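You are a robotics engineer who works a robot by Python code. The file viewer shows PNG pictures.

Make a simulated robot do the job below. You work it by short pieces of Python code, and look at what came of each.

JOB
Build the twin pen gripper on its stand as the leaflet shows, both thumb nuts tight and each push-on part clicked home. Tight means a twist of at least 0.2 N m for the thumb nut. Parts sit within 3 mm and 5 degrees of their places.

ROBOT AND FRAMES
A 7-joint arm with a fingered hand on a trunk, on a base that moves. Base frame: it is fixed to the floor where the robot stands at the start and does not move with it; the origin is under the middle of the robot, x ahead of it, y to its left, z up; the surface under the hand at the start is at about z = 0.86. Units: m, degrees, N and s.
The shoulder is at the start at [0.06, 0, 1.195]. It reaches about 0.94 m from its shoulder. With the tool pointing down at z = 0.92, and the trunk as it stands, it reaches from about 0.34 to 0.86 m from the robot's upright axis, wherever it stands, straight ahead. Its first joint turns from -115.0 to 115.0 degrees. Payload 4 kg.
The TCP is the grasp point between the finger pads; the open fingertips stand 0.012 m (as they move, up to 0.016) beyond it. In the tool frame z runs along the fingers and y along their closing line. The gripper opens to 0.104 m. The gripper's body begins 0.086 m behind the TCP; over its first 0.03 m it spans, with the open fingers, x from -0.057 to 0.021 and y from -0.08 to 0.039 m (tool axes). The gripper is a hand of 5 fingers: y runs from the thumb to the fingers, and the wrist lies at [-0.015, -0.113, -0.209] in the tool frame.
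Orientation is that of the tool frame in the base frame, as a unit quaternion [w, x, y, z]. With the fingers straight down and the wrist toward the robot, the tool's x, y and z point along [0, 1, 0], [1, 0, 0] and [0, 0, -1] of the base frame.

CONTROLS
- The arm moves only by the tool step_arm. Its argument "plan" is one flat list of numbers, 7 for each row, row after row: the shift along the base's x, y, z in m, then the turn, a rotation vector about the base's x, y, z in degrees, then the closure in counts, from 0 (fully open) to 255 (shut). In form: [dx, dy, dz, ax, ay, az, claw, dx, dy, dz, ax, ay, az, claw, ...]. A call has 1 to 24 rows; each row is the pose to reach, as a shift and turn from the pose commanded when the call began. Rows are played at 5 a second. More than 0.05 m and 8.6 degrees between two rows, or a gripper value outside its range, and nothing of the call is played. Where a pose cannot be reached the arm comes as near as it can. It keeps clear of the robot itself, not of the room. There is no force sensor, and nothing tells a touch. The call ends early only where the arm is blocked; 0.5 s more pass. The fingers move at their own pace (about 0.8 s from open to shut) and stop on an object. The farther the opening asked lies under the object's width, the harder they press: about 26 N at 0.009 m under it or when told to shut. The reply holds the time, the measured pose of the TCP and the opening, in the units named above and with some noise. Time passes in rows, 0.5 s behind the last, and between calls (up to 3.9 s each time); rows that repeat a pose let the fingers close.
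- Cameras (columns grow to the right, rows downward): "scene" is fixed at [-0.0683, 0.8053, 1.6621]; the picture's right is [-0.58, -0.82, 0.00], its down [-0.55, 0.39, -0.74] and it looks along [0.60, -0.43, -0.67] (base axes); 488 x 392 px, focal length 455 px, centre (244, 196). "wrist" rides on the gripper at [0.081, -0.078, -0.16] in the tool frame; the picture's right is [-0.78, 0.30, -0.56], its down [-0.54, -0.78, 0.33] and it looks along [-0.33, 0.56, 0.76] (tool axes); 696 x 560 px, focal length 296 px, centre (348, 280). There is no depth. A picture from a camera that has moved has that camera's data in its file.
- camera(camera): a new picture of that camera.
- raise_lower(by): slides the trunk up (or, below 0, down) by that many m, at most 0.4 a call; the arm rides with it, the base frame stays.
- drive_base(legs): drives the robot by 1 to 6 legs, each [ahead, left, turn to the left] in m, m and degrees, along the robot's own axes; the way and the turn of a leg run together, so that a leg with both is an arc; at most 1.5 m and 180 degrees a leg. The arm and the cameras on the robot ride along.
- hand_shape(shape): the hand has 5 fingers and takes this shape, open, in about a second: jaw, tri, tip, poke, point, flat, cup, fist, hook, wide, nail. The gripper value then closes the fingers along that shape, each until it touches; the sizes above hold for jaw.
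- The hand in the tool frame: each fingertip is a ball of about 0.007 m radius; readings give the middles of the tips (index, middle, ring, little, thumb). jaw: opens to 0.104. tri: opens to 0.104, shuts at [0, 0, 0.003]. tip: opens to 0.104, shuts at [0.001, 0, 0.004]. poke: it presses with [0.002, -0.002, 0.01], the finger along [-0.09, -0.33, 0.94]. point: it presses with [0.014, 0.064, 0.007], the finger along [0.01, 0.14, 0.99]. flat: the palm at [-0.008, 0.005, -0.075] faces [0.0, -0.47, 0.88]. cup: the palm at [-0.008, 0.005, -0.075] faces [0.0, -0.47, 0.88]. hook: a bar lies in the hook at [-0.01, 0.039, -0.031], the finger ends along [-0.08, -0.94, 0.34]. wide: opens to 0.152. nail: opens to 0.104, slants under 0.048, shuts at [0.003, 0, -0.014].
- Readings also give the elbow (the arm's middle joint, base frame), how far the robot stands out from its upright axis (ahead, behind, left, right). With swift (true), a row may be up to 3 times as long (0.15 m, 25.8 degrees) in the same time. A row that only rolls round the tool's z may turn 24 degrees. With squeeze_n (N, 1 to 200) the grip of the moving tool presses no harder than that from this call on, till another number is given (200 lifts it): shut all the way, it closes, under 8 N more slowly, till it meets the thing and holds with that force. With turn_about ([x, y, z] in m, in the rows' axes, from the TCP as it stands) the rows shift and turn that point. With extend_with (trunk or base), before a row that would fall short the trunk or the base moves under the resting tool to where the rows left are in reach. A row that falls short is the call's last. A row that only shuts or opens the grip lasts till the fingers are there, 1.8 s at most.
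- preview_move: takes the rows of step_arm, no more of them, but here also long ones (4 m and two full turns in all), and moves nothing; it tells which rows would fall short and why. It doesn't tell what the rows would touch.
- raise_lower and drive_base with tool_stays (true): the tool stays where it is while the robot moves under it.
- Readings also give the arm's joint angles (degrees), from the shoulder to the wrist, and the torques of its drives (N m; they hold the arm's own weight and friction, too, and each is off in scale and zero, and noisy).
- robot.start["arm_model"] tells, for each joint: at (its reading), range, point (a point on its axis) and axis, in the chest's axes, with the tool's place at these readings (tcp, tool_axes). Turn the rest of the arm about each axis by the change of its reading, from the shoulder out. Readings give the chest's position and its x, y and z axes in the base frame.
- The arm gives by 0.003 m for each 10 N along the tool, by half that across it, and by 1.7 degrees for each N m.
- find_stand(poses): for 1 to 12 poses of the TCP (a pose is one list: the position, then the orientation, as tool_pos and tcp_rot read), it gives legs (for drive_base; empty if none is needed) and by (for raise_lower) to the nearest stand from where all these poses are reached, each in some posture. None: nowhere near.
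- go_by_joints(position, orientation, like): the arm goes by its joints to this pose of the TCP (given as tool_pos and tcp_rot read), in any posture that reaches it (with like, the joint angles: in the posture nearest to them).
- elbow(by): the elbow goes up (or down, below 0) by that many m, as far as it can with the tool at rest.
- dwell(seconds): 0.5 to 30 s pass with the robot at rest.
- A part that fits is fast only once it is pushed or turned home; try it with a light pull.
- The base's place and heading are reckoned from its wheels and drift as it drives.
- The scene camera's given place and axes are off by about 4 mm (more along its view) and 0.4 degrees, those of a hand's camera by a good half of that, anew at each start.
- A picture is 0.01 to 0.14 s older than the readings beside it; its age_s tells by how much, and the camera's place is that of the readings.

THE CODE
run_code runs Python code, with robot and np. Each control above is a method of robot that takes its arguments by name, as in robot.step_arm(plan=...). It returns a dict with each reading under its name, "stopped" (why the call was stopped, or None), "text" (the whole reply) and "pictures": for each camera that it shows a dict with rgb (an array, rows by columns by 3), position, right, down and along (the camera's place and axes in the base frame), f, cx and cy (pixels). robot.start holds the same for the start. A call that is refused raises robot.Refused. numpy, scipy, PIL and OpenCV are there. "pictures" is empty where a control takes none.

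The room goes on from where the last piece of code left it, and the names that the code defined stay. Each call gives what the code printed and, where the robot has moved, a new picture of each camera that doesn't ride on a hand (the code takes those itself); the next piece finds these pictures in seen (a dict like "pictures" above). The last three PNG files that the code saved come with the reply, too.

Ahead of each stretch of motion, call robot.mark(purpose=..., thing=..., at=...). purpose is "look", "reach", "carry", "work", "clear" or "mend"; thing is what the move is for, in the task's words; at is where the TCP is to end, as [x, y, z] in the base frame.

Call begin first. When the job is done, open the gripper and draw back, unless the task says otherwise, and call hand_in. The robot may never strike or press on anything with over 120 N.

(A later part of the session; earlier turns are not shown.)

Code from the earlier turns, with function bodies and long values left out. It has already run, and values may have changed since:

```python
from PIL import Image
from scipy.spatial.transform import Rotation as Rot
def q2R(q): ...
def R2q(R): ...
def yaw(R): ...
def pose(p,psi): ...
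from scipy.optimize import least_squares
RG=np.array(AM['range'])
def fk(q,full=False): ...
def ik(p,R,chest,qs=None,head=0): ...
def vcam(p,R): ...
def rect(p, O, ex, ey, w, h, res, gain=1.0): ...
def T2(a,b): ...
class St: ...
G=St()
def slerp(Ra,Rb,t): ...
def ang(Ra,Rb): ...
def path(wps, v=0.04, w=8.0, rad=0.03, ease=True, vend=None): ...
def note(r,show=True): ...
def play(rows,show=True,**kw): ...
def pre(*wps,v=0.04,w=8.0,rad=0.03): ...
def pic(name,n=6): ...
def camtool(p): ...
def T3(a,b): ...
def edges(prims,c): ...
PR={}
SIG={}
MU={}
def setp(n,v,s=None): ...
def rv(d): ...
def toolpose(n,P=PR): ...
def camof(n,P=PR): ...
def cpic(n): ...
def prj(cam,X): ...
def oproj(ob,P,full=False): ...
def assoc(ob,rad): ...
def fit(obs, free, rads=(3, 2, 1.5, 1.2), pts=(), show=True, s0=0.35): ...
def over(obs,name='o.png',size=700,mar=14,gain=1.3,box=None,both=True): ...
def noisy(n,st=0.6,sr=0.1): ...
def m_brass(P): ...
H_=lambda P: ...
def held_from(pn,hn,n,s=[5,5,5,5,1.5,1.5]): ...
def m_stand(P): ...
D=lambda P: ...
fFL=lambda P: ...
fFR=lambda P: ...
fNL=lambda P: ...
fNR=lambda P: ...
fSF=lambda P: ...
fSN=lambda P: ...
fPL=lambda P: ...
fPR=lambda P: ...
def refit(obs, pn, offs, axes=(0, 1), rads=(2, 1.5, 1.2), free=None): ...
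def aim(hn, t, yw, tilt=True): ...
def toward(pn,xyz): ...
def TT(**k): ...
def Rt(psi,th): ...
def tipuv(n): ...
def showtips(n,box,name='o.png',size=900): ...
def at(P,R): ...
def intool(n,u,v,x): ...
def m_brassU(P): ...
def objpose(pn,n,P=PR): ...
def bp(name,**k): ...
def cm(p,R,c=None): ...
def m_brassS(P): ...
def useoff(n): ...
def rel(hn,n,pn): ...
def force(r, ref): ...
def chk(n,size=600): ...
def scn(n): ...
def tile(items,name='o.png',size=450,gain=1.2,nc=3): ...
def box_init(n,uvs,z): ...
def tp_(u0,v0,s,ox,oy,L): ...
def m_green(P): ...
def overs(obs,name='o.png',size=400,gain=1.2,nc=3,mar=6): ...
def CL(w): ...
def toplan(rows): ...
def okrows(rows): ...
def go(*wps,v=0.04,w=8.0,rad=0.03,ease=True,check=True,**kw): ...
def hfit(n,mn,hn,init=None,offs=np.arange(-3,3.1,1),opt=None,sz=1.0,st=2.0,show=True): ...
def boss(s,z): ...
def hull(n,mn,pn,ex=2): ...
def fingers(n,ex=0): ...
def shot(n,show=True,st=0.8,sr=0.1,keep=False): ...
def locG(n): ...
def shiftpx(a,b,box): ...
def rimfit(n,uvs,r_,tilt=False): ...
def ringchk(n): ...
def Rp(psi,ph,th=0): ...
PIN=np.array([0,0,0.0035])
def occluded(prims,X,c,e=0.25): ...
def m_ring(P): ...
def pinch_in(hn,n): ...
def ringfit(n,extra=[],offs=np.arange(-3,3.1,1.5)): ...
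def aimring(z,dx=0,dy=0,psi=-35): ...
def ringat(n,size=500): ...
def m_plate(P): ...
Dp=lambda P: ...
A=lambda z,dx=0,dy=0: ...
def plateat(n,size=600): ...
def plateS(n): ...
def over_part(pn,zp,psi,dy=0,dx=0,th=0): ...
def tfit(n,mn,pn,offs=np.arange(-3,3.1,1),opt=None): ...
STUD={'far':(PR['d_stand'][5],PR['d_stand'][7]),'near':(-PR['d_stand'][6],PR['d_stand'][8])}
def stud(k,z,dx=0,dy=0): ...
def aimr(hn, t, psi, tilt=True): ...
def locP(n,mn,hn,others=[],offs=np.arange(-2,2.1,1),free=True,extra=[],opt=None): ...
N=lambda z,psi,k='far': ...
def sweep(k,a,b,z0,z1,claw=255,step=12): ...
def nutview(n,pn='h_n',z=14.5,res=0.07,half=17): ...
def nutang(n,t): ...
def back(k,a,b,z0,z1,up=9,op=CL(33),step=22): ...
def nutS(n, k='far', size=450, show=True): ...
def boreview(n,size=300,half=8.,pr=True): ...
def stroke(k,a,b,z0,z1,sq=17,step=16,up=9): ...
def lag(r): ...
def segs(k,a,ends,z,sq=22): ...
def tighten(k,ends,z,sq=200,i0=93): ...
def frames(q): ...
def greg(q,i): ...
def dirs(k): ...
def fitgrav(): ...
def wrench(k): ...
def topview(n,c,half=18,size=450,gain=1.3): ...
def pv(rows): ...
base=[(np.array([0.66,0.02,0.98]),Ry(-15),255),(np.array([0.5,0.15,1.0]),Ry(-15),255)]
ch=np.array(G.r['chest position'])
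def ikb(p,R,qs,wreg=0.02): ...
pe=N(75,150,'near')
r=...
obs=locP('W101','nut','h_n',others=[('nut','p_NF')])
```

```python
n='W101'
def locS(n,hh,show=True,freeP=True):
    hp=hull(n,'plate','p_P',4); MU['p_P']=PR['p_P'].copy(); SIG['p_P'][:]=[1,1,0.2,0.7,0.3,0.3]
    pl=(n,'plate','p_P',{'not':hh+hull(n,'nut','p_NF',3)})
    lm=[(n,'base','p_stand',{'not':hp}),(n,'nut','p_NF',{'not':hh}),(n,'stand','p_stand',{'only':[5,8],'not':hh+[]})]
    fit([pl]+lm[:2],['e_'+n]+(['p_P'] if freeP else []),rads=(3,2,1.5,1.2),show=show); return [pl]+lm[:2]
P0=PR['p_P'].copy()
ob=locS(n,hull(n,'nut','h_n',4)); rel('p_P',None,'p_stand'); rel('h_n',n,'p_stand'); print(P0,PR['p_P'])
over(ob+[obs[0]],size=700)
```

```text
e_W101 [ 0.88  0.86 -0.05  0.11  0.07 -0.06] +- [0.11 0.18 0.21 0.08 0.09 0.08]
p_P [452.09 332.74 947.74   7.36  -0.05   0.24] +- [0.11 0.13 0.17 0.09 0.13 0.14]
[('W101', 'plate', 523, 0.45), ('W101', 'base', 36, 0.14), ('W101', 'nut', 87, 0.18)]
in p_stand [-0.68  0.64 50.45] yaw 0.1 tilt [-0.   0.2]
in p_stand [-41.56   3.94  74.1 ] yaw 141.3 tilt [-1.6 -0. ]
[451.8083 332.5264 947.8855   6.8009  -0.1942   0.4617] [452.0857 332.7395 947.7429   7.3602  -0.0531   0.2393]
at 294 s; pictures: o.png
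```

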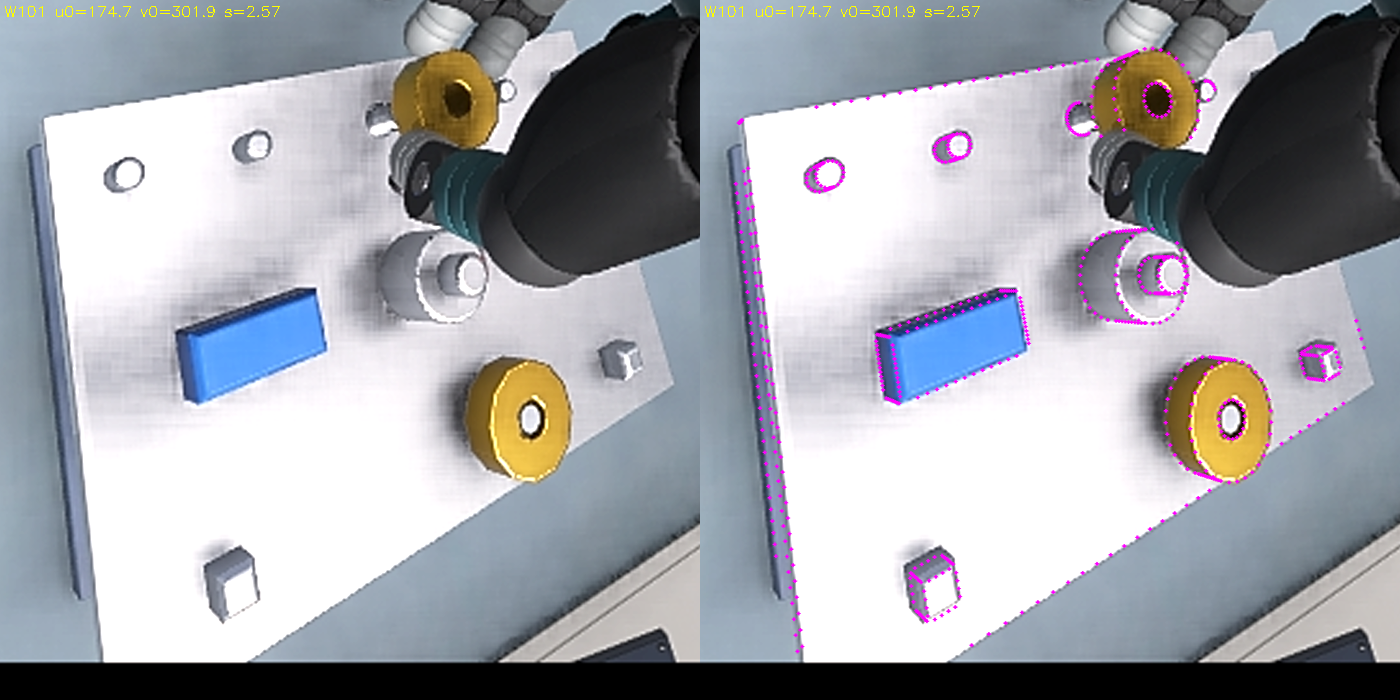

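```python
useoff('W101')
r=play([N(73,150,'near')])
shot('W102',keep=True)
obs=locP('W102','nut','h_n',others=[('nut','p_NF')]); ob=locS('W102',hull('W102','nut','h_n',4),freeP=False); useoff('W102')
rel('h_n','W102','p_stand')
st=('W102','stand','p_stand',{'only':[5],'not':hull('W102','nut','h_n',0)})
over([obs[0],st],size=500,box=(*prj(camof('W102'),stud('near',70)),40),gain=1.0)
```

```text
off [-1.64  1.44 -0.07] [-0.08 -0.07 -0.17]
t 294.6 cmd [0.4104 0.3241 0.9837] yaw 150.2 err mm [-0.2 -1.6  2.5] rot [-0.03 -0.17 -0.33] w 0.0184 stop None
W102 tcp [408.71 324.04 984.46] off [-1.67 -0.03  0.77] [-0.21 -0.27 -0.29]
h_n [ -1.06  -2.21 -13.37  -1.62   1.62   1.08] +- [0.41 0.35 0.47 7.78 1.03 1.28]
[('W102', 'nut', 63, 0.19)]
e_W102 [ 0.72  1.2  -0.5   0.14  0.07 -0.04] +- [0.05 0.07 0.15 0.05 0.08 0.04]
[('W102', 'plate', 513, 0.41), ('W102', 'base', 36, 0.16), ('W102', 'nut', 85, 0.23)]
off [-0.95  1.17  0.28] [-0.08 -0.2  -0.33]
in p_stand [-41.72  -0.3   73.31] yaw 141.0 tilt [-2.  0.]
at 295 s; pictures: scene, o.png
```

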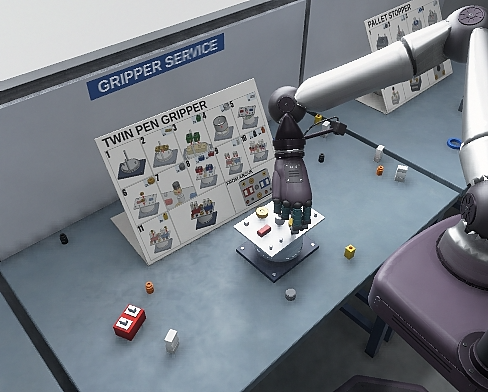

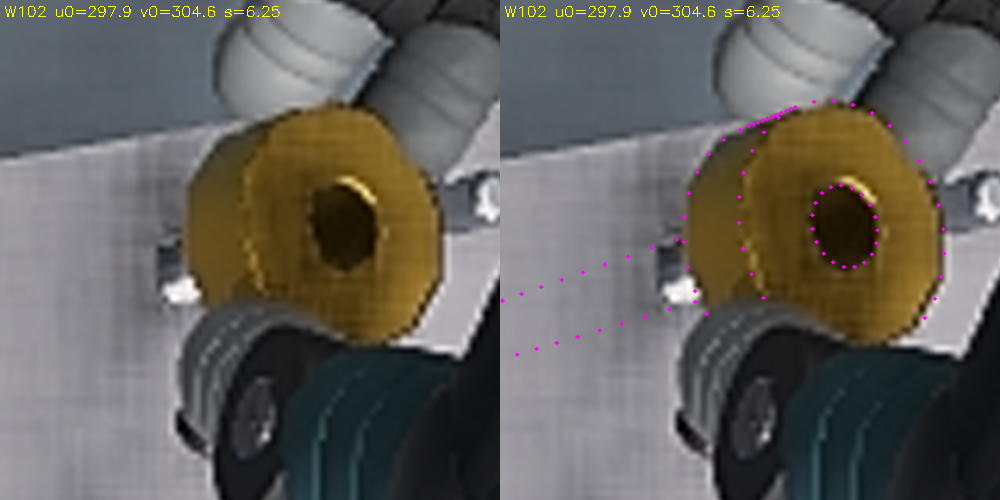

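```python
r=play([N(z,150,'near') for z in(72,70,68,66)],squeeze_n=15)
print(wrench(-1)[0].round(2),r['fingertips'])
shot('W103',keep=True)
obs=locP('W103','nut','h_n',others=[('nut','p_NF')]); ob=locS('W103',hull('W103','nut','h_n',4),freeP=False); useoff('W103')
rel('h_n','W103','p_stand')
over([obs[0]],size=500,box=(*prj(camof('W103'),stud('near',70)),40),gain=1.0)
```

```text
t 295.8 cmd [0.4097 0.3243 0.9764] yaw 150.3 err mm [-0.  -2.2  1.7] rot [-0.12 -0.35 -0.08] w 0.0184 stop None
[-0.11  0.11 -0.71 -0.09 -0.1   0.01] [[0.0073, 0.0136, 0.0034], [-0.0101, 0.0161, 0.0044], [-0.0245, -0.0045, -0.0649], [-0.0365, -0.0053, -0.0706], [-0.0013, -0.018, 0.0025]]
W103 tcp [408.07 324.28 977.3 ] off [-1.65 -0.03  0.92] [-0.18 -0.43  0.05]
h_n [ -1.01  -2.53 -13.44   0.54   0.72   1.08] +- [0.4  0.35 0.48 5.97 1.05 1.26]
[('W103', 'nut', 62, 0.2)]
e_W103 [ 0.55  0.5  -0.28  0.09  0.11 -0.06] +- [0.05 0.07 0.16 0.05 0.08 0.04]
[('W103', 'plate', 479, 0.43), ('W103', 'base', 36, 0.11), ('W103', 'nut', 86, 0.23)]
off [-1.1   0.47  0.64] [-0.09 -0.33 -0.  ]
in p_stand [-42.44  -0.34  66.3 ] yaw 143.6 tilt [-1.2 -0.6]
at 296 s; pictures: scene, o.png
```

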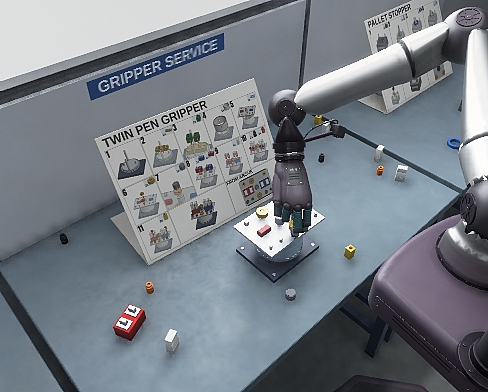

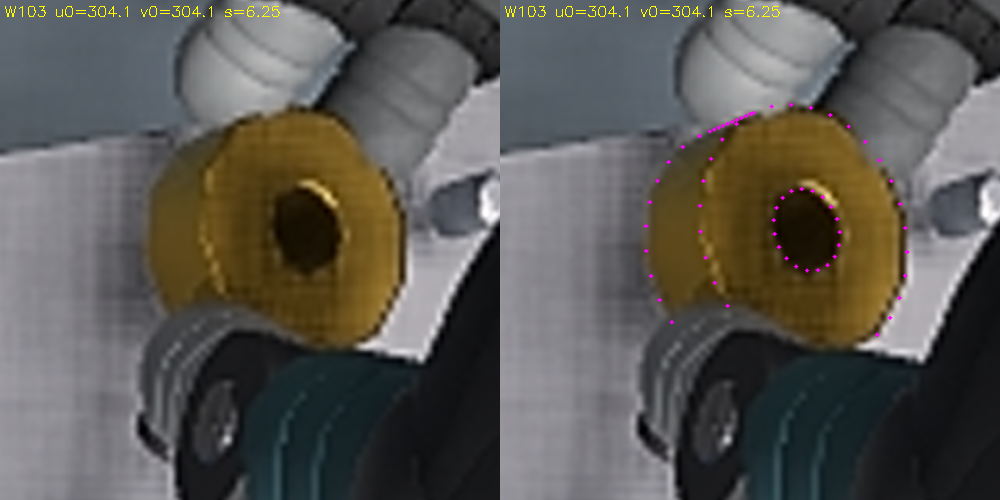

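```python
robot.mark(purpose='work',thing='second thumb nut',at=[float(v) for v in N(56.5,60,'near')[0]])
G.offR=np.eye(3); G.off=np.array([-1.1,0.3,0.6])/1000
PR['h_n'][:3]=[-1.05,-2.3,-13.35]
r=play([N(z,150,'near') for z in(64,62,60.8)]+sweep('near',150,58,60.6,60.2,step=14),squeeze_n=16); G.psi=58
print(wrench(-1)[0].round(2),r['fingertips'],r['joint angles'],'lag',lag(r))
shot('W104',keep=True)
obs=locP('W104','nut','h_n',others=[('nut','p_NF')]); ob=locS('W104',hull('W104','nut','h_n',4),freeP=False); useoff('W104')
rel('h_n','W104','p_stand')
over([obs[0]]+ob,size=650,gain=1.0)
```

```text
t 298.5 cmd [0.4105 0.3287 0.9702] yaw 58.0 err mm [-2.4 -1.8  2.2] rot [ 0.06  0.22 -0.16] w 0.0187 stop None
[ 0.79  0.41 -5.64  0.02 -0.08 -0.09] [[0.0073, 0.0136, 0.0034], [-0.0101, 0.0161, 0.0044], [-0.0245, -0.0045, -0.0649], [-0.0365, -0.0053, -0.0706], [-0.0006, -0.018, 0.0021]] [44.6, 39.3, 55.2, 135.8, -17.0, -1.1, -43.3] lag -1.4
W104 tcp [407.55 328.71 971.9 ] off [-2.95  0.03  1.66] [ 0.02  0.42 -0.04]
h_n [ -0.81  -2.71 -13.3    0.62   1.89   0.76] +- [0.39 0.37 0.47 8.   0.95 1.19]
[('W104', 'nut', 62, 0.28)]
e_W104 [ 1.53  0.14  0.16 -0.02 -0.04  0.06] +- [0.08 0.09 0.12 0.07 0.06 0.06]
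[('W104', 'plate', 401, 0.37), ('W104', 'base', 60, 0.34), ('W104', 'nut', 33, 0.68)]
off [-1.42  0.18  1.82] [0.   0.38 0.02]
in p_stand [-42.32  -0.11  61.45] yaw 51.4 tilt [0.7 2.3]
at 299 s; pictures: scene, o.png
```

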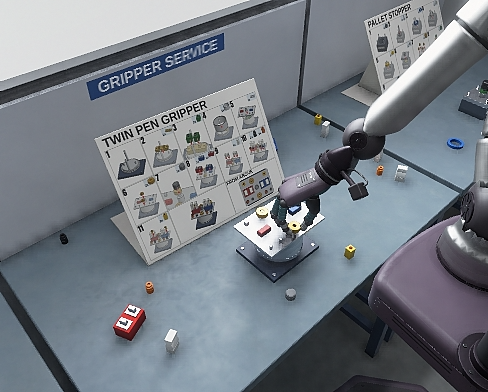

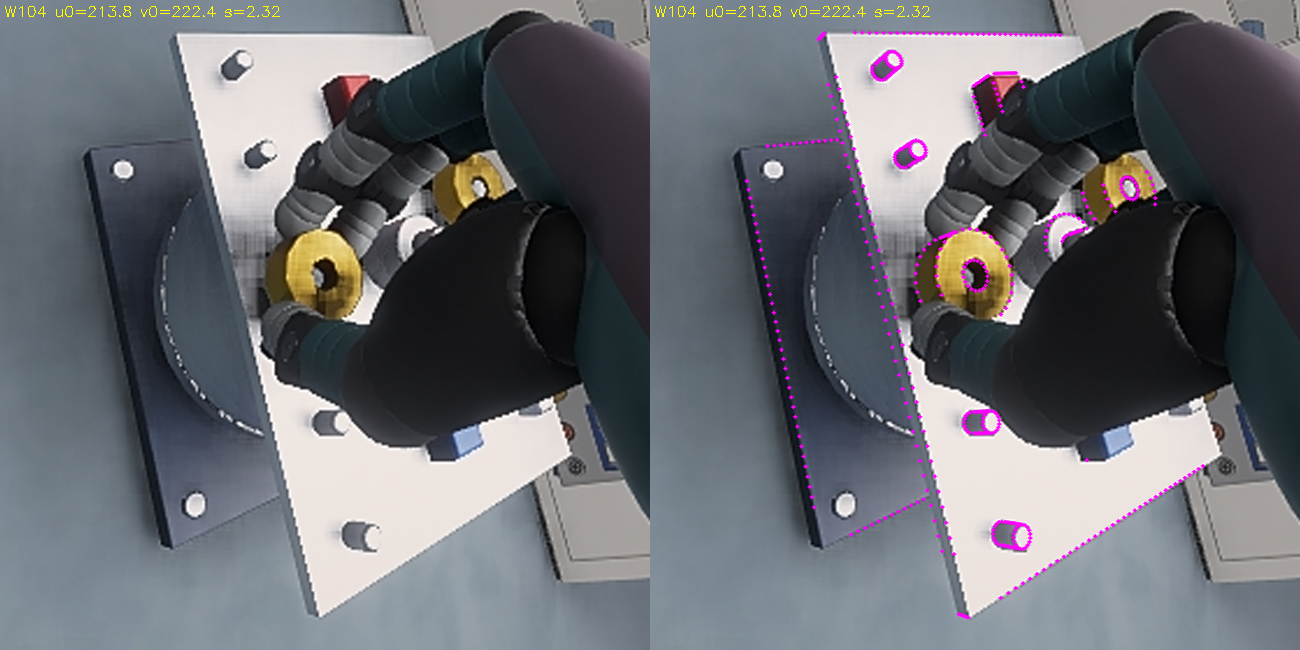

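```python
PR['h_n'][:]=[-1.1,-0.4,-13.3,0,0,0]; G.offR=np.eye(3); G.off=np.array([-1.3,0.2,0.6])/1000
rows=[(G.p,G.R,CL(33))]+back('near',58,245,61.8,61.2,up=13,step=23)
print(len(rows),okrows(rows))
r=play(rows); G.psi=245
print(r['joint angles'],r['elbow'],r["joints allow a turn about the tool's z of"],wrench(-1)[0].round(2))
g=nutS('W105','near'); useoff('W105')
```

```text
13 True
t 302.8 cmd [0.412  0.3255 0.9712] yaw -115.0 err mm [-1.3 -1.2  1.6] rot [ 0.25  0.06 -0.18] w 0.0351 stop None
[15.8, 69.7, 71.8, 107.2, -62.5, 102.2, -161.3] [0.414, 0.1096, 1.3177] [360.0, -20.0] [ 0.93 -0.23 -0.78  0.09 -0.01 -0.02]
W105 tcp [409.95 327.31 971.67] off [-2.04  1.81  0.49] [ 0.48 -0.02 -0.02]
p_N [410.8  326.78 958.76   0.     0.04   0.18] +- [0.26 0.14 0.41 0.   0.45 0.44]
[('W105', 'nut', 86, 0.24)]
in p_stand [-0.65  0.43 50.43] yaw 0.0 tilt [0.2 0.2]
in p_P [-41.77  -0.4   10.92] yaw -7.3 tilt [-0.2  0. ]
gap to plate 4.99 corner (27.1, 0.09) e [-0.5 -0.5  0.5]
off [-2.54  1.29  1.03] [ 0.45 -0.03 -0.06]
at 303 s; pictures: scene, o.png
```

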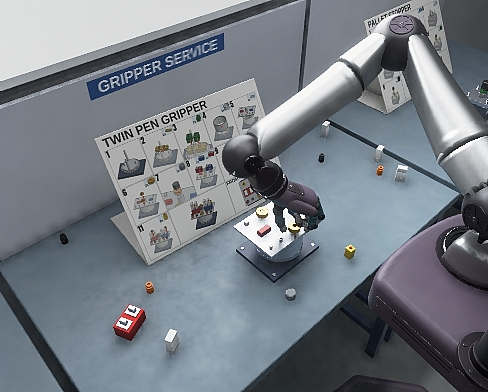

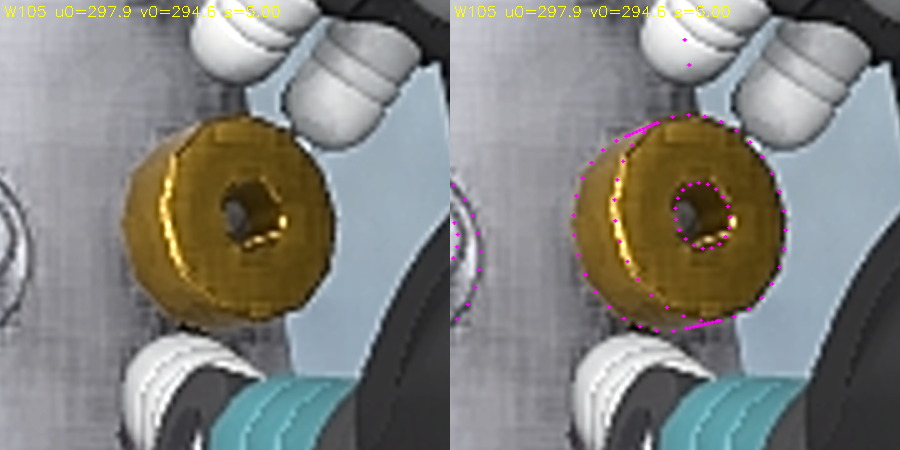

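```python
def N(z,psi,k='near'):
    off=np.array([np.interp(psi,[58,150,245],v) for v in([-1.4,-1.2,-2.3],[0.2,0.5,1.1],[0.7,0.6,0.9])])/1000
    p,R=aimr('h_n',stud(k,z),psi,False); return (p-off,R,255)
def turn(a,b,z0,z1,sq=17,step=16):
    r=play([(G.p,G.R,255)]+sweep('near',a,b,z0-0.7,z1-0.5,step=step),squeeze_n=sq); G.psi=b
    print('   lag',lag(r),wrench(-1)[0].round(2),r['fingertips'][0],r['fingertips'][1],r['fingertips'][4]); return r
def ret(a,z):
    rows=[(G.p,G.R,CL(33))]+back('near',G.psi,a,z+0.5,z,up=13,step=23); assert okrows(rows)
    r=play(rows,show=False); G.psi=a; return r
z=61.4
r=turn(245,58,z,z-0.7); z-=0.7
for i in range(2):
    if lag(r)>5: break
    ret(250,z); r=turn(250,58,z,z-0.7); z-=0.7
ret(250,z); print(G.r['joint angles'])
g=nutS('W106','near'); useoff('W106')
```

```text
t 306.8 cmd [0.4124 0.3278 0.9701] yaw 58.0 err mm [-2.1 -1.9  0.1] rot [-0.08  0.14 -0.05] w 0.0189 stop None
   lag -1.5 [ 0.55 -1.06 -2.63  0.01 -0.04 -0.07] [0.0078, 0.0151, 0.0041] [-0.0092, 0.014, 0.0038] [0.0002, -0.0198, 0.0019]
t 315.2 cmd [0.4124 0.3278 0.9694] yaw 58.0 err mm [ 0.7 -0.6  0.9] rot [ 0.09  0.33 -0.52] w 0.0182 stop None
   lag -1.5 [ 1.64 -4.27 -4.46  0.01 -0.07 -0.09] [0.009, 0.0133, 0.0042] [-0.0087, 0.012, 0.0042] [0.001, -0.02, 0.0026]
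t 323.3 cmd [0.4124 0.3278 0.9687] yaw 58.0 err mm [-1.6 -0.  -0.2] rot [ 0.32  0.27 -0.77] w 0.0156 stop None
   lag 0.9 [ 2.7  -3.6  -2.41  0.01 -0.07 -0.12] [0.0078, 0.0121, 0.0044] [-0.0072, 0.0146, 0.0035] [-0.0002, -0.0187, 0.0029]
[15.4, 69.0, 71.2, 108.5, -64.9, 102.2, -164.8]
W106 tcp [410.57 323.49 969.31] off [-2.53 -1.1   0.32] [ 0.04 -0.15  0.07]
p_N [410.81 326.85 956.87   0.    -0.04   0.22] +- [0.26 0.16 0.42 0.   0.45 0.44]
[('W106', 'nut', 76, 0.34)]
in p_stand [-0.88  0.44 50.32] yaw 0.0 tilt [0.2 0.3]
in p_P [-41.54  -0.38   9.02] yaw -7.3 tilt [-0.2 -0.1]
gap to plate 3.10 corner (29.8, 0.14) e [0.7 0.3 0.7]
off [-1.82 -0.78  1.01] [ 0.03 -0.02  0.06]
at 327 s; pictures: scene, o.png
```

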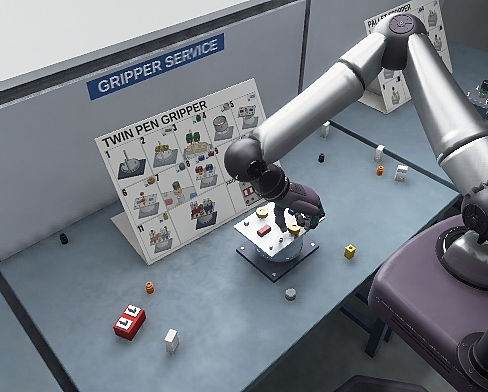

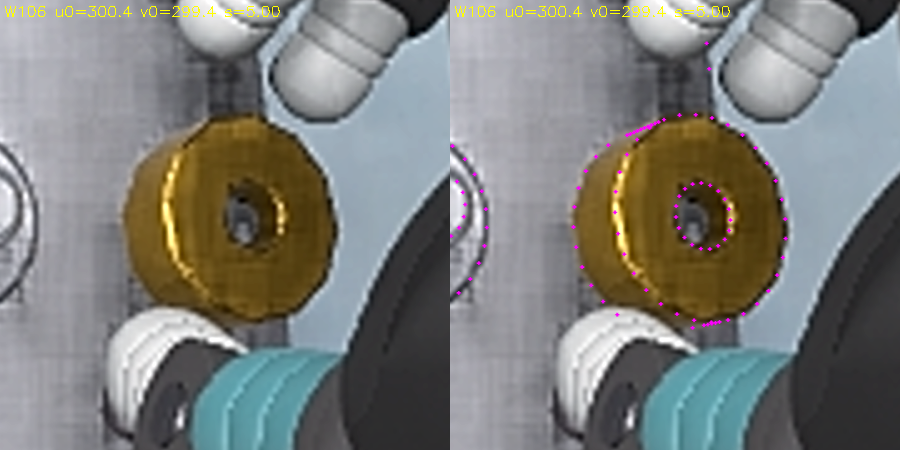

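```python
def N(z,psi,k='near'):
    off=np.array([np.interp(psi,[58,150,245],v) for v in([-1.0,-1.2,-2.0],[0.4,0.3,-0.1],[0.7,0.6,0.9])])/1000
    p,R=aimr('h_n',stud(k,z),psi,False); return (p-off,R,255)
z=59.5
for i in range(3):
    r=turn(250,58,z,z-0.65); z-=0.65
    if lag(r)>5: break
    ret(250,z)
g=nutS('W107','near'); useoff('W107')
```

```text
t 331.2 cmd [0.412  0.3276 0.9682] yaw 58.0 err mm [-1.4  0.2  1.4] rot [ 0.27  0.52 -0.52] w 0.0168 stop None
   lag 3.9 [ 3.32 -4.79 -1.9   0.   -0.09 -0.11] [0.0105, 0.0123, 0.0037] [-0.0072, 0.0157, 0.0042] [-0.0006, -0.0192, 0.0018]
t 339.3 cmd [0.412  0.3276 0.9676] yaw 58.0 err mm [-0.5 -2.3  1.2] rot [ 0.14  0.08 -0.41] w 0.0184 stop None
   lag -3.3 [-0.13 -1.77 -2.18  0.01 -0.07 -0.11] [0.009, 0.014, 0.0032] [-0.0086, 0.0141, 0.0038] [0.0021, -0.0193, 0.0025]
t 347.5 cmd [0.412  0.3276 0.9669] yaw 58.0 err mm [ 0.4 -2.6  1.4] rot [ 0.09  0.33 -0.52] w 0.0185 stop None
   lag -2.0 [ 0.22 -2.45 -4.02  0.   -0.07 -0.11] [0.0089, 0.0139, 0.0037] [-0.0088, 0.0145, 0.0026] [0.0012, -0.0189, 0.0018]
W107 tcp [411.18 324.2  968.36] off [-1.62 -1.59  1.12] [ 0.16 -0.01 -0.18]
p_N [410.86 326.8  954.86   0.    -0.02   0.22] +- [0.26 0.15 0.42 0.   0.45 0.44]
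[('W107', 'nut', 81, 0.28)]
in p_stand [-0.79  0.35 50.31] yaw 0.1 tilt [0.2 0.2]
in p_P [-41.57  -0.3    7.1 ] yaw -7.4 tilt [-0.2 -0. ]
gap to plate 1.17 corner (6.1, 0.12) e [ 0.6 -0.1 -0.6]
off [-1.01 -1.73  0.47] [ 0.16  0.13 -0.11]
at 351 s; pictures: scene, o.png
```

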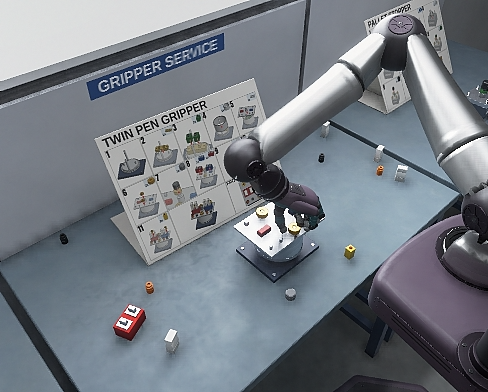

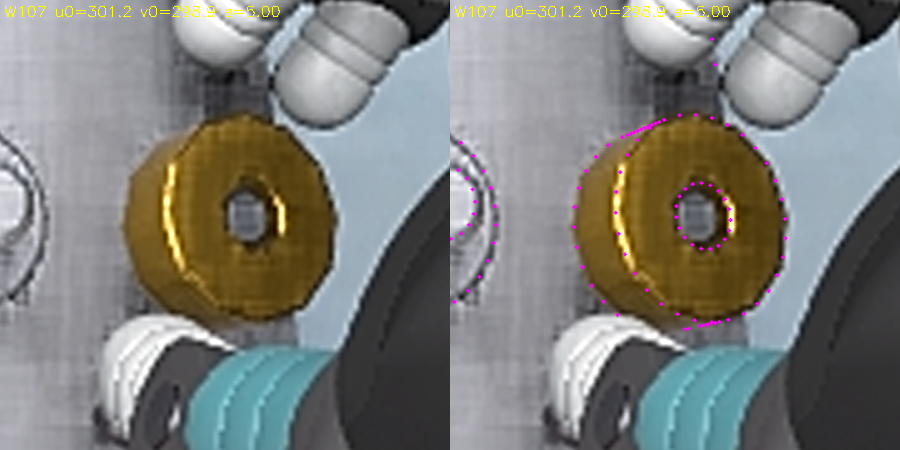

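```python
z=57.55
r=turn(250,58,z,z-0.6,sq=19); z-=0.6
if lag(r)<6:
    ret(250,z)
    first=[(G.p,G.R,255)]
    for b in(150,105,60):
        r=play(first+sweep('near',G.psi,b,56.6,56.6,step=14),squeeze_n=22); G.psi=b; first=[]
        w=wrench(-1)[0]; print('  lag',lag(r),w.round(2),r['fingertips'][0],r['fingertips'][1],r['fingertips'][4])
        if lag(r)>6: break
shot('W108',keep=True)
setp('h_t',[-1,-0.5,-13,0,0,0],[4,4,0.05,1e-3,.3,.3]); o=('W108','nut','h_t'); refit([o],'h_t',np.arange(-4,4.1,0.5))
print(nutang('W108',objpose('h_t','W108')[0])); tile([('W108',stud('near',66),32)],size=500,gain=1)
```

```text
t 355.9 cmd [0.412  0.3276 0.9663] yaw 58.0 err mm [-2.6  0.1  0.5] rot [ 0.09  0.33 -0.74] w 0.0165 stop None
   lag -1.0 [ 4.45 -5.09 -2.65  0.01 -0.08 -0.12] [0.008, 0.0118, 0.0038] [-0.0081, 0.0158, 0.0036] [0.0005, -0.0174, 0.0027]
t 363.4 cmd [0.4108 0.3268 0.9666] yaw 150.0 err mm [-0.5 -2.4  0.7] rot [-0.31  0.08  0.16] w 0.0177 stop None
  lag 2.2 [ 0.71  1.06  1.76 -0.12 -0.03 -0.1 ] [0.0084, 0.0128, 0.0028] [-0.0101, 0.0154, 0.0035] [-0.0021, -0.019, 0.002]
t 365.0 cmd [0.4112 0.3275 0.9665] yaw 105.0 err mm [-2.  -3.8  0.5] rot [-0.04  0.34 -0.18] w 0.0178 stop None
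  lag 4.9 [ 4.19  1.62  1.1  -0.02 -0.06 -0.23] [0.0087, 0.0121, 0.0028] [-0.0072, 0.0166, 0.0043] [-0.0021, -0.019, 0.002]
t 366.5 cmd [0.412  0.3276 0.9665] yaw 60.0 err mm [-6.5  5.1  2. ] rot [0.5  0.1  0.09] w 0.0066 stop None
  lag -52.9 [  9.18 -16.49  -4.45   0.    -0.04  -0.22] [0.0079, 0.0057, 0.0027] [-0.0106, 0.0133, 0.006] [0.0103, 0.0007, -0.0018]
W108 tcp [405.49 332.81 967.87] off [-6.51  5.19  1.38] [0.44 0.23 0.23]
h_t [ -3.63   1.34 -13.     0.     0.     0.01] +- [0.24 0.27 0.05 0.   0.3  0.3 ]
[('W108', 'nut', 21, 0.37)]
(8.3, 0.18)
at 367 s; pictures: scene, o.png
```

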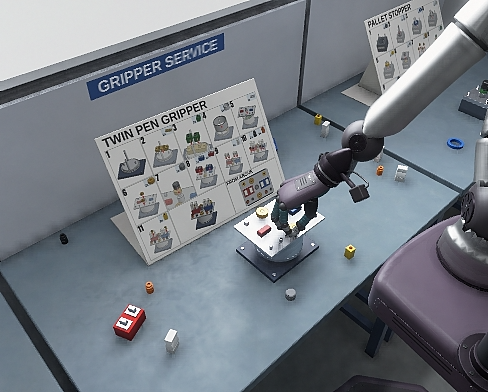

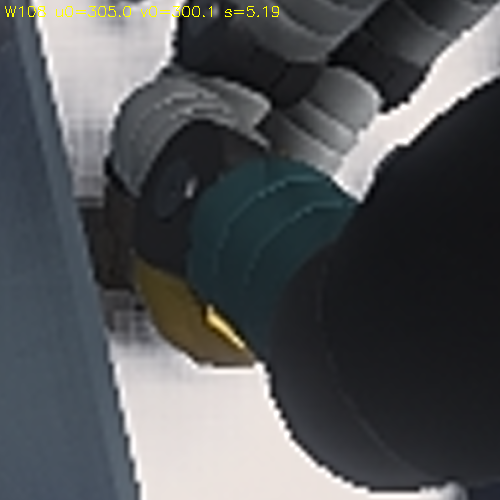

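```python
robot.mark(purpose='mend',thing='second thumb nut',at=[float(v) for v in N(56.6,158)[0]])
p0=G.p.copy()
rows=[(p0+[-0.005,0.004,0.001],G.R,CL(33)),(p0+[-0.003,0.002,0.009],G.R,CL(33))]
r=play(rows); print(r['fingertips'])
rows=back('near',60,158,62,56.6,up=6,step=23)
rows[-2]=N(61,156)[:2]+(CL(33),)
r=play(rows); G.psi=158; print(r['fingertips'],wrench(-1)[0].round(2))
g=nutS('W109','near'); useoff('W109')
```

```text
t 367.6 cmd [0.409  0.3296 0.9755] yaw 60.0 err mm [ 0.7 -2.6  1.4] rot [-0.11  0.03 -0.38] w 0.0368 stop None
[[0.0078, 0.0245, 0.004], [-0.0091, 0.0243, 0.0047], [-0.025, -0.0061, -0.057], [-0.0369, -0.0075, -0.0637], [-0.003, -0.0296, 0.0035]]
t 369.8 cmd [0.4109 0.3266 0.9666] yaw 158.0 err mm [-0.9 -1.4  1.3] rot [ 0.25  0.03 -0.27] w 0.0342 stop None
[[0.0078, 0.0245, 0.004], [-0.0086, 0.0228, 0.0039], [-0.0255, -0.0067, -0.055], [-0.0357, -0.0084, -0.062], [0.0003, -0.0246, 0.003]] [ 1.26  0.16 -0.77 -0.04  0.03 -0.02]
W109 tcp [410.12 326.31 967.2 ] off [-0.78 -0.33  0.64] [-0.01 -0.1  -0.18]
p_N [411.23 326.98 953.53   0.    -0.04   0.21] +- [0.15 0.26 0.41 0.   0.44 0.45]
[('W109', 'nut', 83, 0.28)]
in p_stand [-0.65  0.72 50.14] yaw -0.0 tilt [-0.1 -0.2]
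in p_P [-41.26  -0.65   6.25] yaw -7.3 tilt [0.1 0.4]
gap to plate 0.32 corner (7.6, 0.07) e [-0.5  1.  -0.4]
off [-1.24  0.67  0.25] [ 0.12  0.01 -0.22]
at 370 s; pictures: scene, o.png
```

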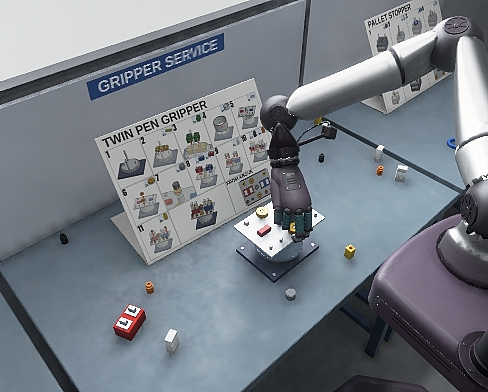

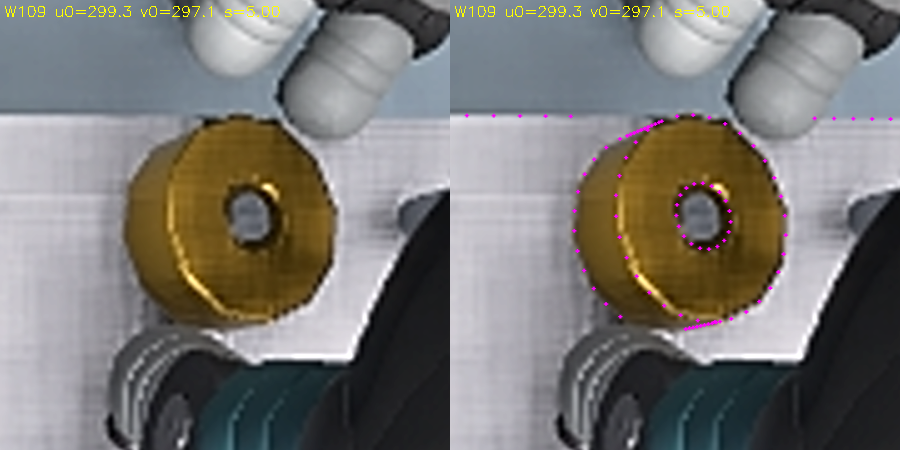

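```python
robot.mark(purpose='work',thing='second thumb nut',at=[float(v) for v in N(56.6,120)[0]])
def twist(b,n,first=False,sq=23):
    r=play(([(G.p,G.R,255)] if first else [])+sweep('near',G.psi,b,56.6,56.6,step=10),squeeze_n=sq); G.psi=b
    w1=wrench(-1); print(w1[0].round(2),w1[1].round(2)[5],'lag',lag(r),r['fingertips'][0],r['fingertips'][1],r['fingertips'][4])
    shot(n,keep=True,show=False); setp('h_t',[-1,-0.5,-13,0,0,0],[4,4,0.05,1e-3,.3,.3]); o=(n,'nut','h_t')
    with contextlib.redirect_stdout(io.StringIO()): refit([o],'h_t',np.arange(-4,4.1,0.5))
    print('corner',nutang(n,objpose('h_t',n)[0]),PR['h_t'][:2].round(1)); return r
import io,contextlib
r=twist(132,'W110',True)
Image.fromarray(np.hstack([topview(n,stud('near',71),gain=1) for n in('W109','W110')])).save('o.png')
```

```text
t 372.0 cmd [0.4109 0.3271 0.9666] yaw 132.0 err mm [-1.8 -1.8  0.9] rot [ 0.15 -0.07  0.09] w 0.0156 stop None
[ 0.42  0.83  1.68 -0.03 -0.08 -0.11] 0.09 lag 10.5 [0.0101, 0.013, 0.0035] [-0.0079, 0.0163, 0.0045] [-0.005, -0.0183, 0.002]
corner (8.1, 0.1) [-1.6 -1. ]
at 372 s; pictures: scene, o.png
```

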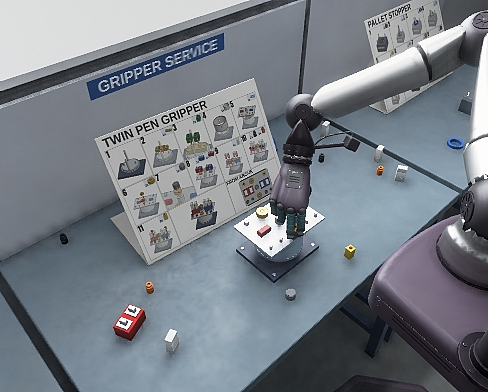

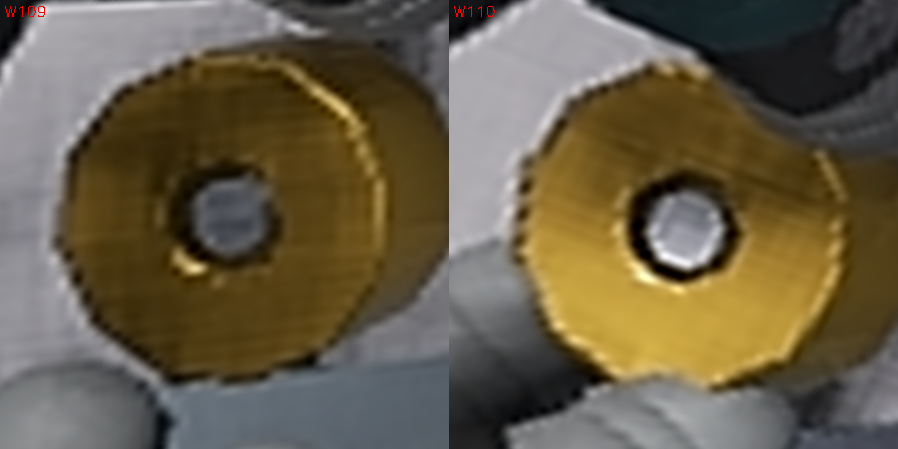

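```python
r=twist(114,'W111')
print(r['joint torques'],[e['r']['joint torques'] for e in G.log[-3:-1]])
Image.fromarray(np.hstack([topview(n,stud('near',71),gain=1) for n in('W109','W110','W111')])).save('o.png')
```

```text
t 373.6 cmd [0.4111 0.3274 0.9665] yaw 114.0 err mm [-6.9  0.9  2.7] rot [0.06 0.25 0.01] w 0.0089 stop None
[ 9.92 -7.62  1.33 -0.11 -0.13 -0.1 ] 0.09 lag -64.2 [0.0072, 0.007, 0.002] [-0.008, 0.0108, 0.0036] [0.0116, 0.0031, -0.004]
corner (29.4, 0.12) [-3.4  1.7]
[4.03, -17.09, 5.35, -7.21, -1.43, -1.12, -0.34] [[-0.26, -15.3, 6.09, -1.9, 0.63, 0.12, -0.08], [0.5, -14.36, 7.03, -1.65, 0.98, -0.27, 0.0]]
at 374 s; pictures: scene, o.png
```

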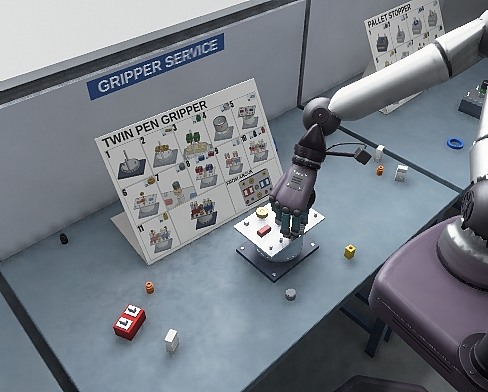

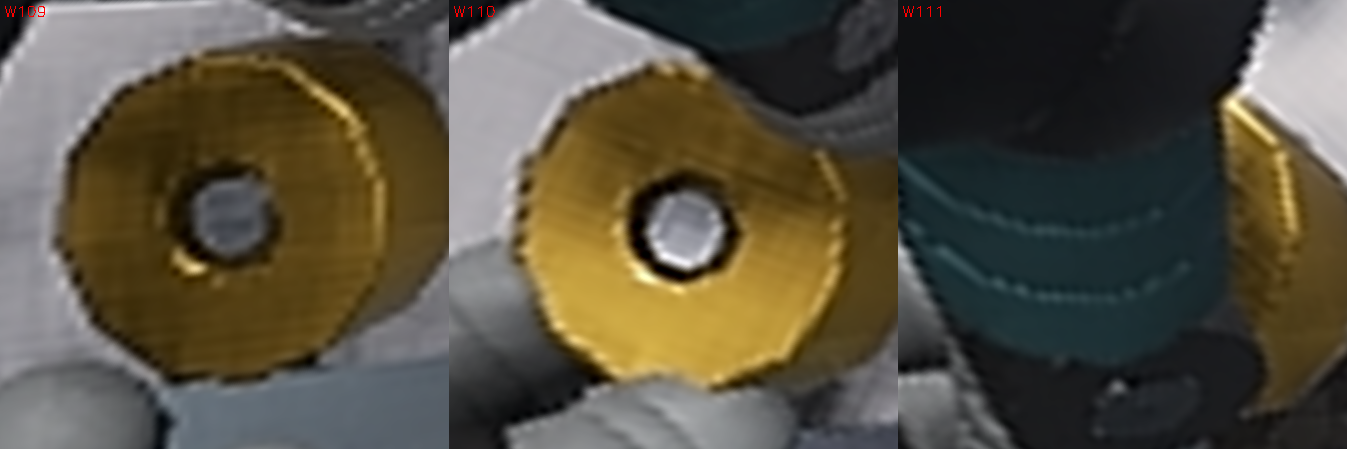

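```python
robot.mark(purpose='mend',thing='second thumb nut',at=[float(v) for v in N(65,114)[0]])
p0=G.p.copy()
r=play([(p0+[-0.005,0.002,0.002],G.R,CL(33)),(p0+[-0.002,0.001,0.010],G.R,CL(33))]); print(r['fingertips'])
g=nutS('W112','near'); useoff('W112')
for i,g_ in enumerate(G.gm): print(i+1,'sd %.3f'%g_[1],'fric %.3f'%g_[0][-1])
# same-pose pairs
D=[]
for k in range(1,len(G.log)):
    a,b=G.log[k-1],G.log[k]
    if np.allclose(a['p'],b['p']) and np.allclose(a['R'],b['R']): D.append(np.array(b['r']['joint torques'])-a['r']['joint torques']); print(k,a['claw'],b['claw'],D[-1].round(2))
```

```text
t 374.6 cmd [0.4091 0.3284 0.9765] yaw 114.0 err mm [-1.6 -1.7  2.8] rot [ 0.05 -0.22 -0.35] w 0.035 stop None
[[0.0091, 0.0227, 0.0028], [-0.009, 0.0236, 0.0038], [-0.0251, -0.0066, -0.0569], [-0.0363, -0.008, -0.0625], [-0.0018, -0.0292, 0.0035]]
W112 tcp [408.25 326.73 978.59] off [-0.85 -1.63  2.04] [-0.09 -0.21 -0.16]
p_N [410.94 326.83 954.52   0.    -0.07   0.12] +- [0.17 0.25 0.44 0.   0.46 0.46]
[('W112', 'nut', 82, 0.21)]
in p_stand [-0.58  0.81 50.15] yaw 0.0 tilt [ 0.2 -0.8]
in p_P [-41.56  -0.77   7.64] yaw -7.3 tilt [-0.2  0.9]
gap to plate 1.71 corner (28.1, 0.17) e [0.3 1.  0.1]
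off [-0.58 -0.58  2.16] [-0.09 -0.16 -0.18]
1 sd 0.483 fric 0.093
2 sd 0.519 fric 0.250
3 sd 0.234 fric 0.087
4 sd 0.245 fric 0.007
5 sd 0.078 fric 0.012
6 sd 0.091 fric 0.032
7 sd 0.044 fric 0.007
4 0 110 [ 0.48 -0.74  0.27  0.13  0.03  0.09 -0.07]
5 110 0 [-0.18 -0.15 -0.28  0.34 -0.07 -0.1   0.06]
6 0 95 [ 0.24  0.36  0.4  -0.57  0.06  0.05 -0.06]
9 0 0 [-0.17 -0.62  0.26  0.2   0.09  0.09 -0.03]
11 0 255 [ 0.28 -0.6  -0.12 -0.14 -0.12  0.04  0.  ]
17 0 255 [ 0.34  0.72  0.34 -0.32 -0.09  0.14 -0.08]
21 0 0 [-0.63 -0.97 -0.28  0.27 -0.18 -0.22  0.08]
23 0 160 [ 0.42 -0.65  0.29 -0.74  0.09  0.04  0.  ]
34 30 160 [ 1.19  0.31 -0.44  0.5   0.02  0.05 -0.06]
42 147 255 [ 0.98  0.18 -0.08  1.06 -0.14  0.07 -0.05]
50 128 0 [ 0.44 -0.37  0.24  0.11 -0.01  0.09  0.  ]
52 128 255 [ 0.42  0.38 -0.13 -0.09 -0.06 -0.13 -0.05]
64 0 0 [-0.88 -0.76 -0.42  0.34  0.04 -0.06 -0.04]
68 255 255 [-0.33  0.9  -0.25 -0.14  0.05 -0.01  0.  ]
70 30 0 [ 0.21  0.51  0.05  0.31 -0.04 -0.03  0.04]
73 113 40 [ 1.39 -1.19 -0.22 -1.43  0.05 -0.28  0.03]
75 40 40 [-1.09  2.56  1.1   1.33 -0.18  0.74 -0.09]
78 181 255 [ 0.33 -1.11  0.08  0.06 -0.08  0.08  0.01]
80 255 255 [ 0.2   0.32  0.17  0.08 -0.01 -0.08 -0.01]
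81 255 255 [-0.03 -0.17  0.06 -0.06  0.02  0.03 -0.01]
84 201 255 [ 0.05 -0.44 -0.09 -0.45  0.01 -0.09 -0.01]
86 255 255 [-0.55  0.4  -0.22  0.34  0.1  -0.05  0.01]
91 255 221 [-0.23 -1.16 -0.31  0.14 -0.15  0.21  0.03]
94 162 255 [ 0.16 -0.42  0.15 -0.47  0.04 -0.09  0.  ]
105 147 255 [-0.11 -0.01 -0.13 -0.36 -0.05 -0.01  0.05]
134 255 172 [-1.11 -0.59  0.23  0.03 -0.07 -0.37 -0.27]
137 162 255 [ 0.11 -0.44 -0.01 -0.01 -0.01 -0.02  0.  ]
at 375 s; pictures: scene, o.png
```

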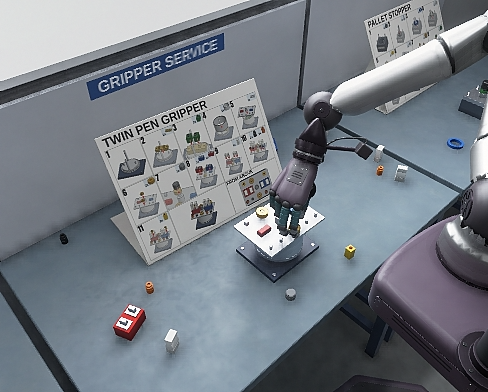

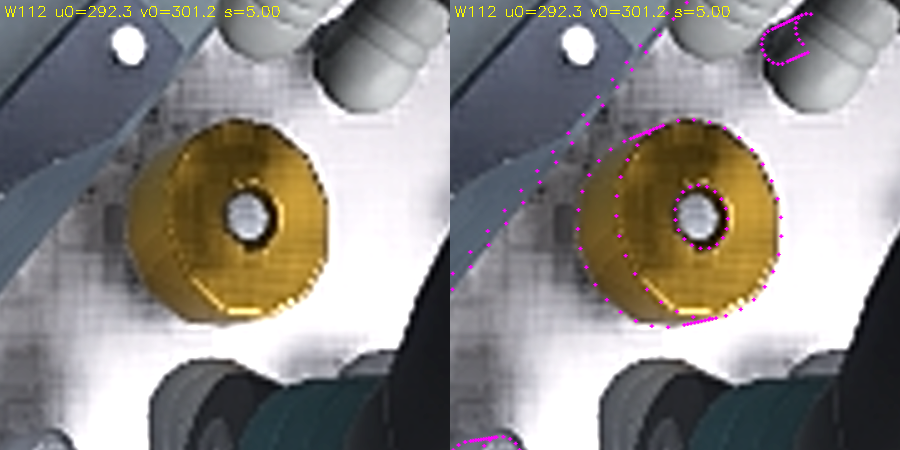

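```python
def NT(z,psi,ph=-4,c=255):
    p,R,_=N(z,psi); P_=p+R@PIN; R2=Rp(psi,ph); return (P_-R2@PIN,R2,c)
def hold(k=3):
    for i in range(k): note(robot.dwell(seconds=0.5),False)
    return np.mean([e['r']['joint torques'] for e in G.log[-k-1:]],0)
def wr(dt,q,s=np.array([.4,.45,.2,.25,.06,.07,.035]),pri=np.array([20,20,20,0.15,0.15,2.])):
    p,R,pts,ax=fk(np.array(q),True);J=np.hstack([np.cross(ax,p-pts),ax])
    H=(J/s[:,None]).T@(J/s[:,None])+np.diag(1/pri**2);return np.linalg.solve(H,(J/s[:,None]).T@(dt/s)).round(2),np.sqrt(np.diag(np.linalg.inv(H))).round(2)
robot.mark(purpose='work',thing='second thumb nut',at=[float(v) for v in NT(55.5,116)[0]])
rows=[NT(65,121,-1,CL(33)),NT(64,129,-2,CL(33)),NT(63,137,-3,CL(33)),NT(61,145,-4,CL(33)),NT(55.7,150,-4,CL(33))]
r=play(rows,show=False)
rows=[(G.p,G.R,255)]+[NT(55.3,y) for y in(146,139,132,125,120)]
r=play(rows,squeeze_n=24); G.psi=120
print('lag',lag(r),r['fingertips'],wrench(-1)[0].round(2))
n='W113'; shot(n,keep=True,show=False); setp('h_t',[-1,-0.5,-12,0,0,0],[4,4,0.05,1e-3,4,4]); o=(n,'nut','h_t'); refit([o],'h_t',np.arange(-4,4.1,0.5))
print('corner',nutang(n,objpose('h_t',n)[0])); tile([(n,stud('near',66),32)],size=500,gain=1)
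```

```text
t 379.5 cmd [0.4112 0.3271 0.9652] yaw 120.0 err mm [-4.4 -7.   2.9] rot [-0.13  0.24  2.06] w 0.0044 stop stopped in row 6: the arm was blocked; the commanded pose is now the measured one
time_s: 379.5
tool_pos: [0.4068, 0.3201, 0.9681]
tcp_rot: [-0.012, -0.276, 0.961, 0.033]
width: 0.0044
shape: tri
fingertips: [[0.0102, 0.0003, 0.0006], [-0.0146, 0.0123, 0.0059], [-0.0246, -0.0056, -0.0652], [-0.036, -0.0072, -0.0698], [0.0094, 0.0, -0.0027]]
joint angles: [49.1, 70.9, 71.6, 112.2, -32.5, 56.3, -87.5]
joint torques: [0.6, -15.11, 6.17, -3.3, -0.06, -1.16, -0.29]
elbow: [0.3159, -0.0502, 1.308]
joints allow a turn about the tool's z of: [360.0, -140.0]
trunk travel left (down, up): [-0.775, 0.215]
robot x, y, heading: [0.039, 0.1986, -0.3]
stands out: [0.512, 0.276, 0.276, 0.332]
chest position: [0.0393, 0.2016, 1.1948]
chest axes: [[1.0, -0.0032, -0.0006], [0.0032, 1.0, 0.0], [0.0006, 0.0, 1.0]]
stopped in row 6: the arm was blocked; the commanded pose is now the measured one
Traceback (most recent call last):
  File "code144", line 14, in <module>
    r=play(rows,squeeze_n=24); G.psi=120
  File "code8", line 46, in play
    if r['stopped']: print(r['text']); raise RuntimeError('stopped')
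                                       ^^^^^^^^^^^^^^^^^^^^^^^^^^^^^
RuntimeError: stopped
at 380 s; pictures: scene
```

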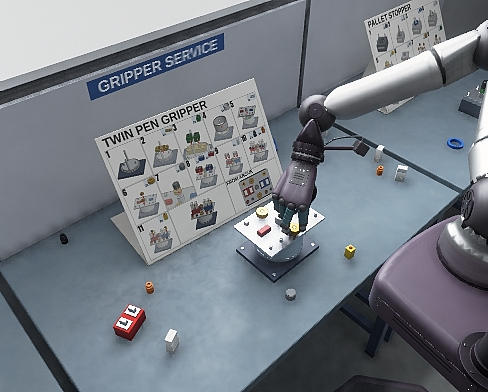

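```python
G.p=G.mp.copy(); G.R=G.mR.copy()
shot('W113',keep=True)
robot.mark(purpose='mend',thing='second thumb nut',at=[float(v) for v in N(65,120)[0]])
p0=G.p.copy()
r=play([(p0+[0,0,0.001],G.R,CL(35)),(p0+[0.001,0.002,0.008],G.R,CL(35)),N(66,121)[:2]+(CL(35),)]); print(r['fingertips']); G.psi=121
PR['p_P'][:]=[452.0,332.75,947.75,7.3,0,0.1]
g=nutS('W114','near'); useoff('W114')
tile([('W113',stud('near',66),40),('W114',stud('near',66),40)],size=550,gain=1,name='a.png')
```

```text
W113 tcp [407.6  321.33 967.62] off [ 0.8   1.23 -0.48] [-0.22 -0.04 -0.  ]
t 381.5 cmd [0.411  0.3273 0.976 ] yaw 121.0 err mm [ 1.4 -1.1  1.6] rot [ 0.03 -0.11 -0.37] w 0.0364 stop None
[[0.0088, 0.0237, 0.0038], [-0.0075, 0.0243, 0.0043], [-0.0256, -0.0068, -0.0556], [-0.0357, -0.0085, -0.062], [0.0, -0.0264, 0.003]]
W114 tcp [413.25 328.64 976.84] off [2.23 1.38 0.88] [-0.13 -0.18 -0.3 ]
p_N [411.09 326.83 954.23   0.     0.03   0.25] +- [0.15 0.27 0.44 0.   0.44 0.45]
[('W114', 'nut', 83, 0.25)]
in p_stand [-0.65  0.32 50.42] yaw 0.0 tilt [ 0.1 -0.5]
in p_P [-41.39  -0.34   6.87] yaw -7.3 tilt [-0.   0.7]
gap to plate 0.94 corner (29.1, 0.12) e [-0.2 -0.4 -0.2]
off [2.06 1.   0.71] [-0.16 -0.11 -0.27]
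at 382 s; pictures: scene, o.png, a.png
```

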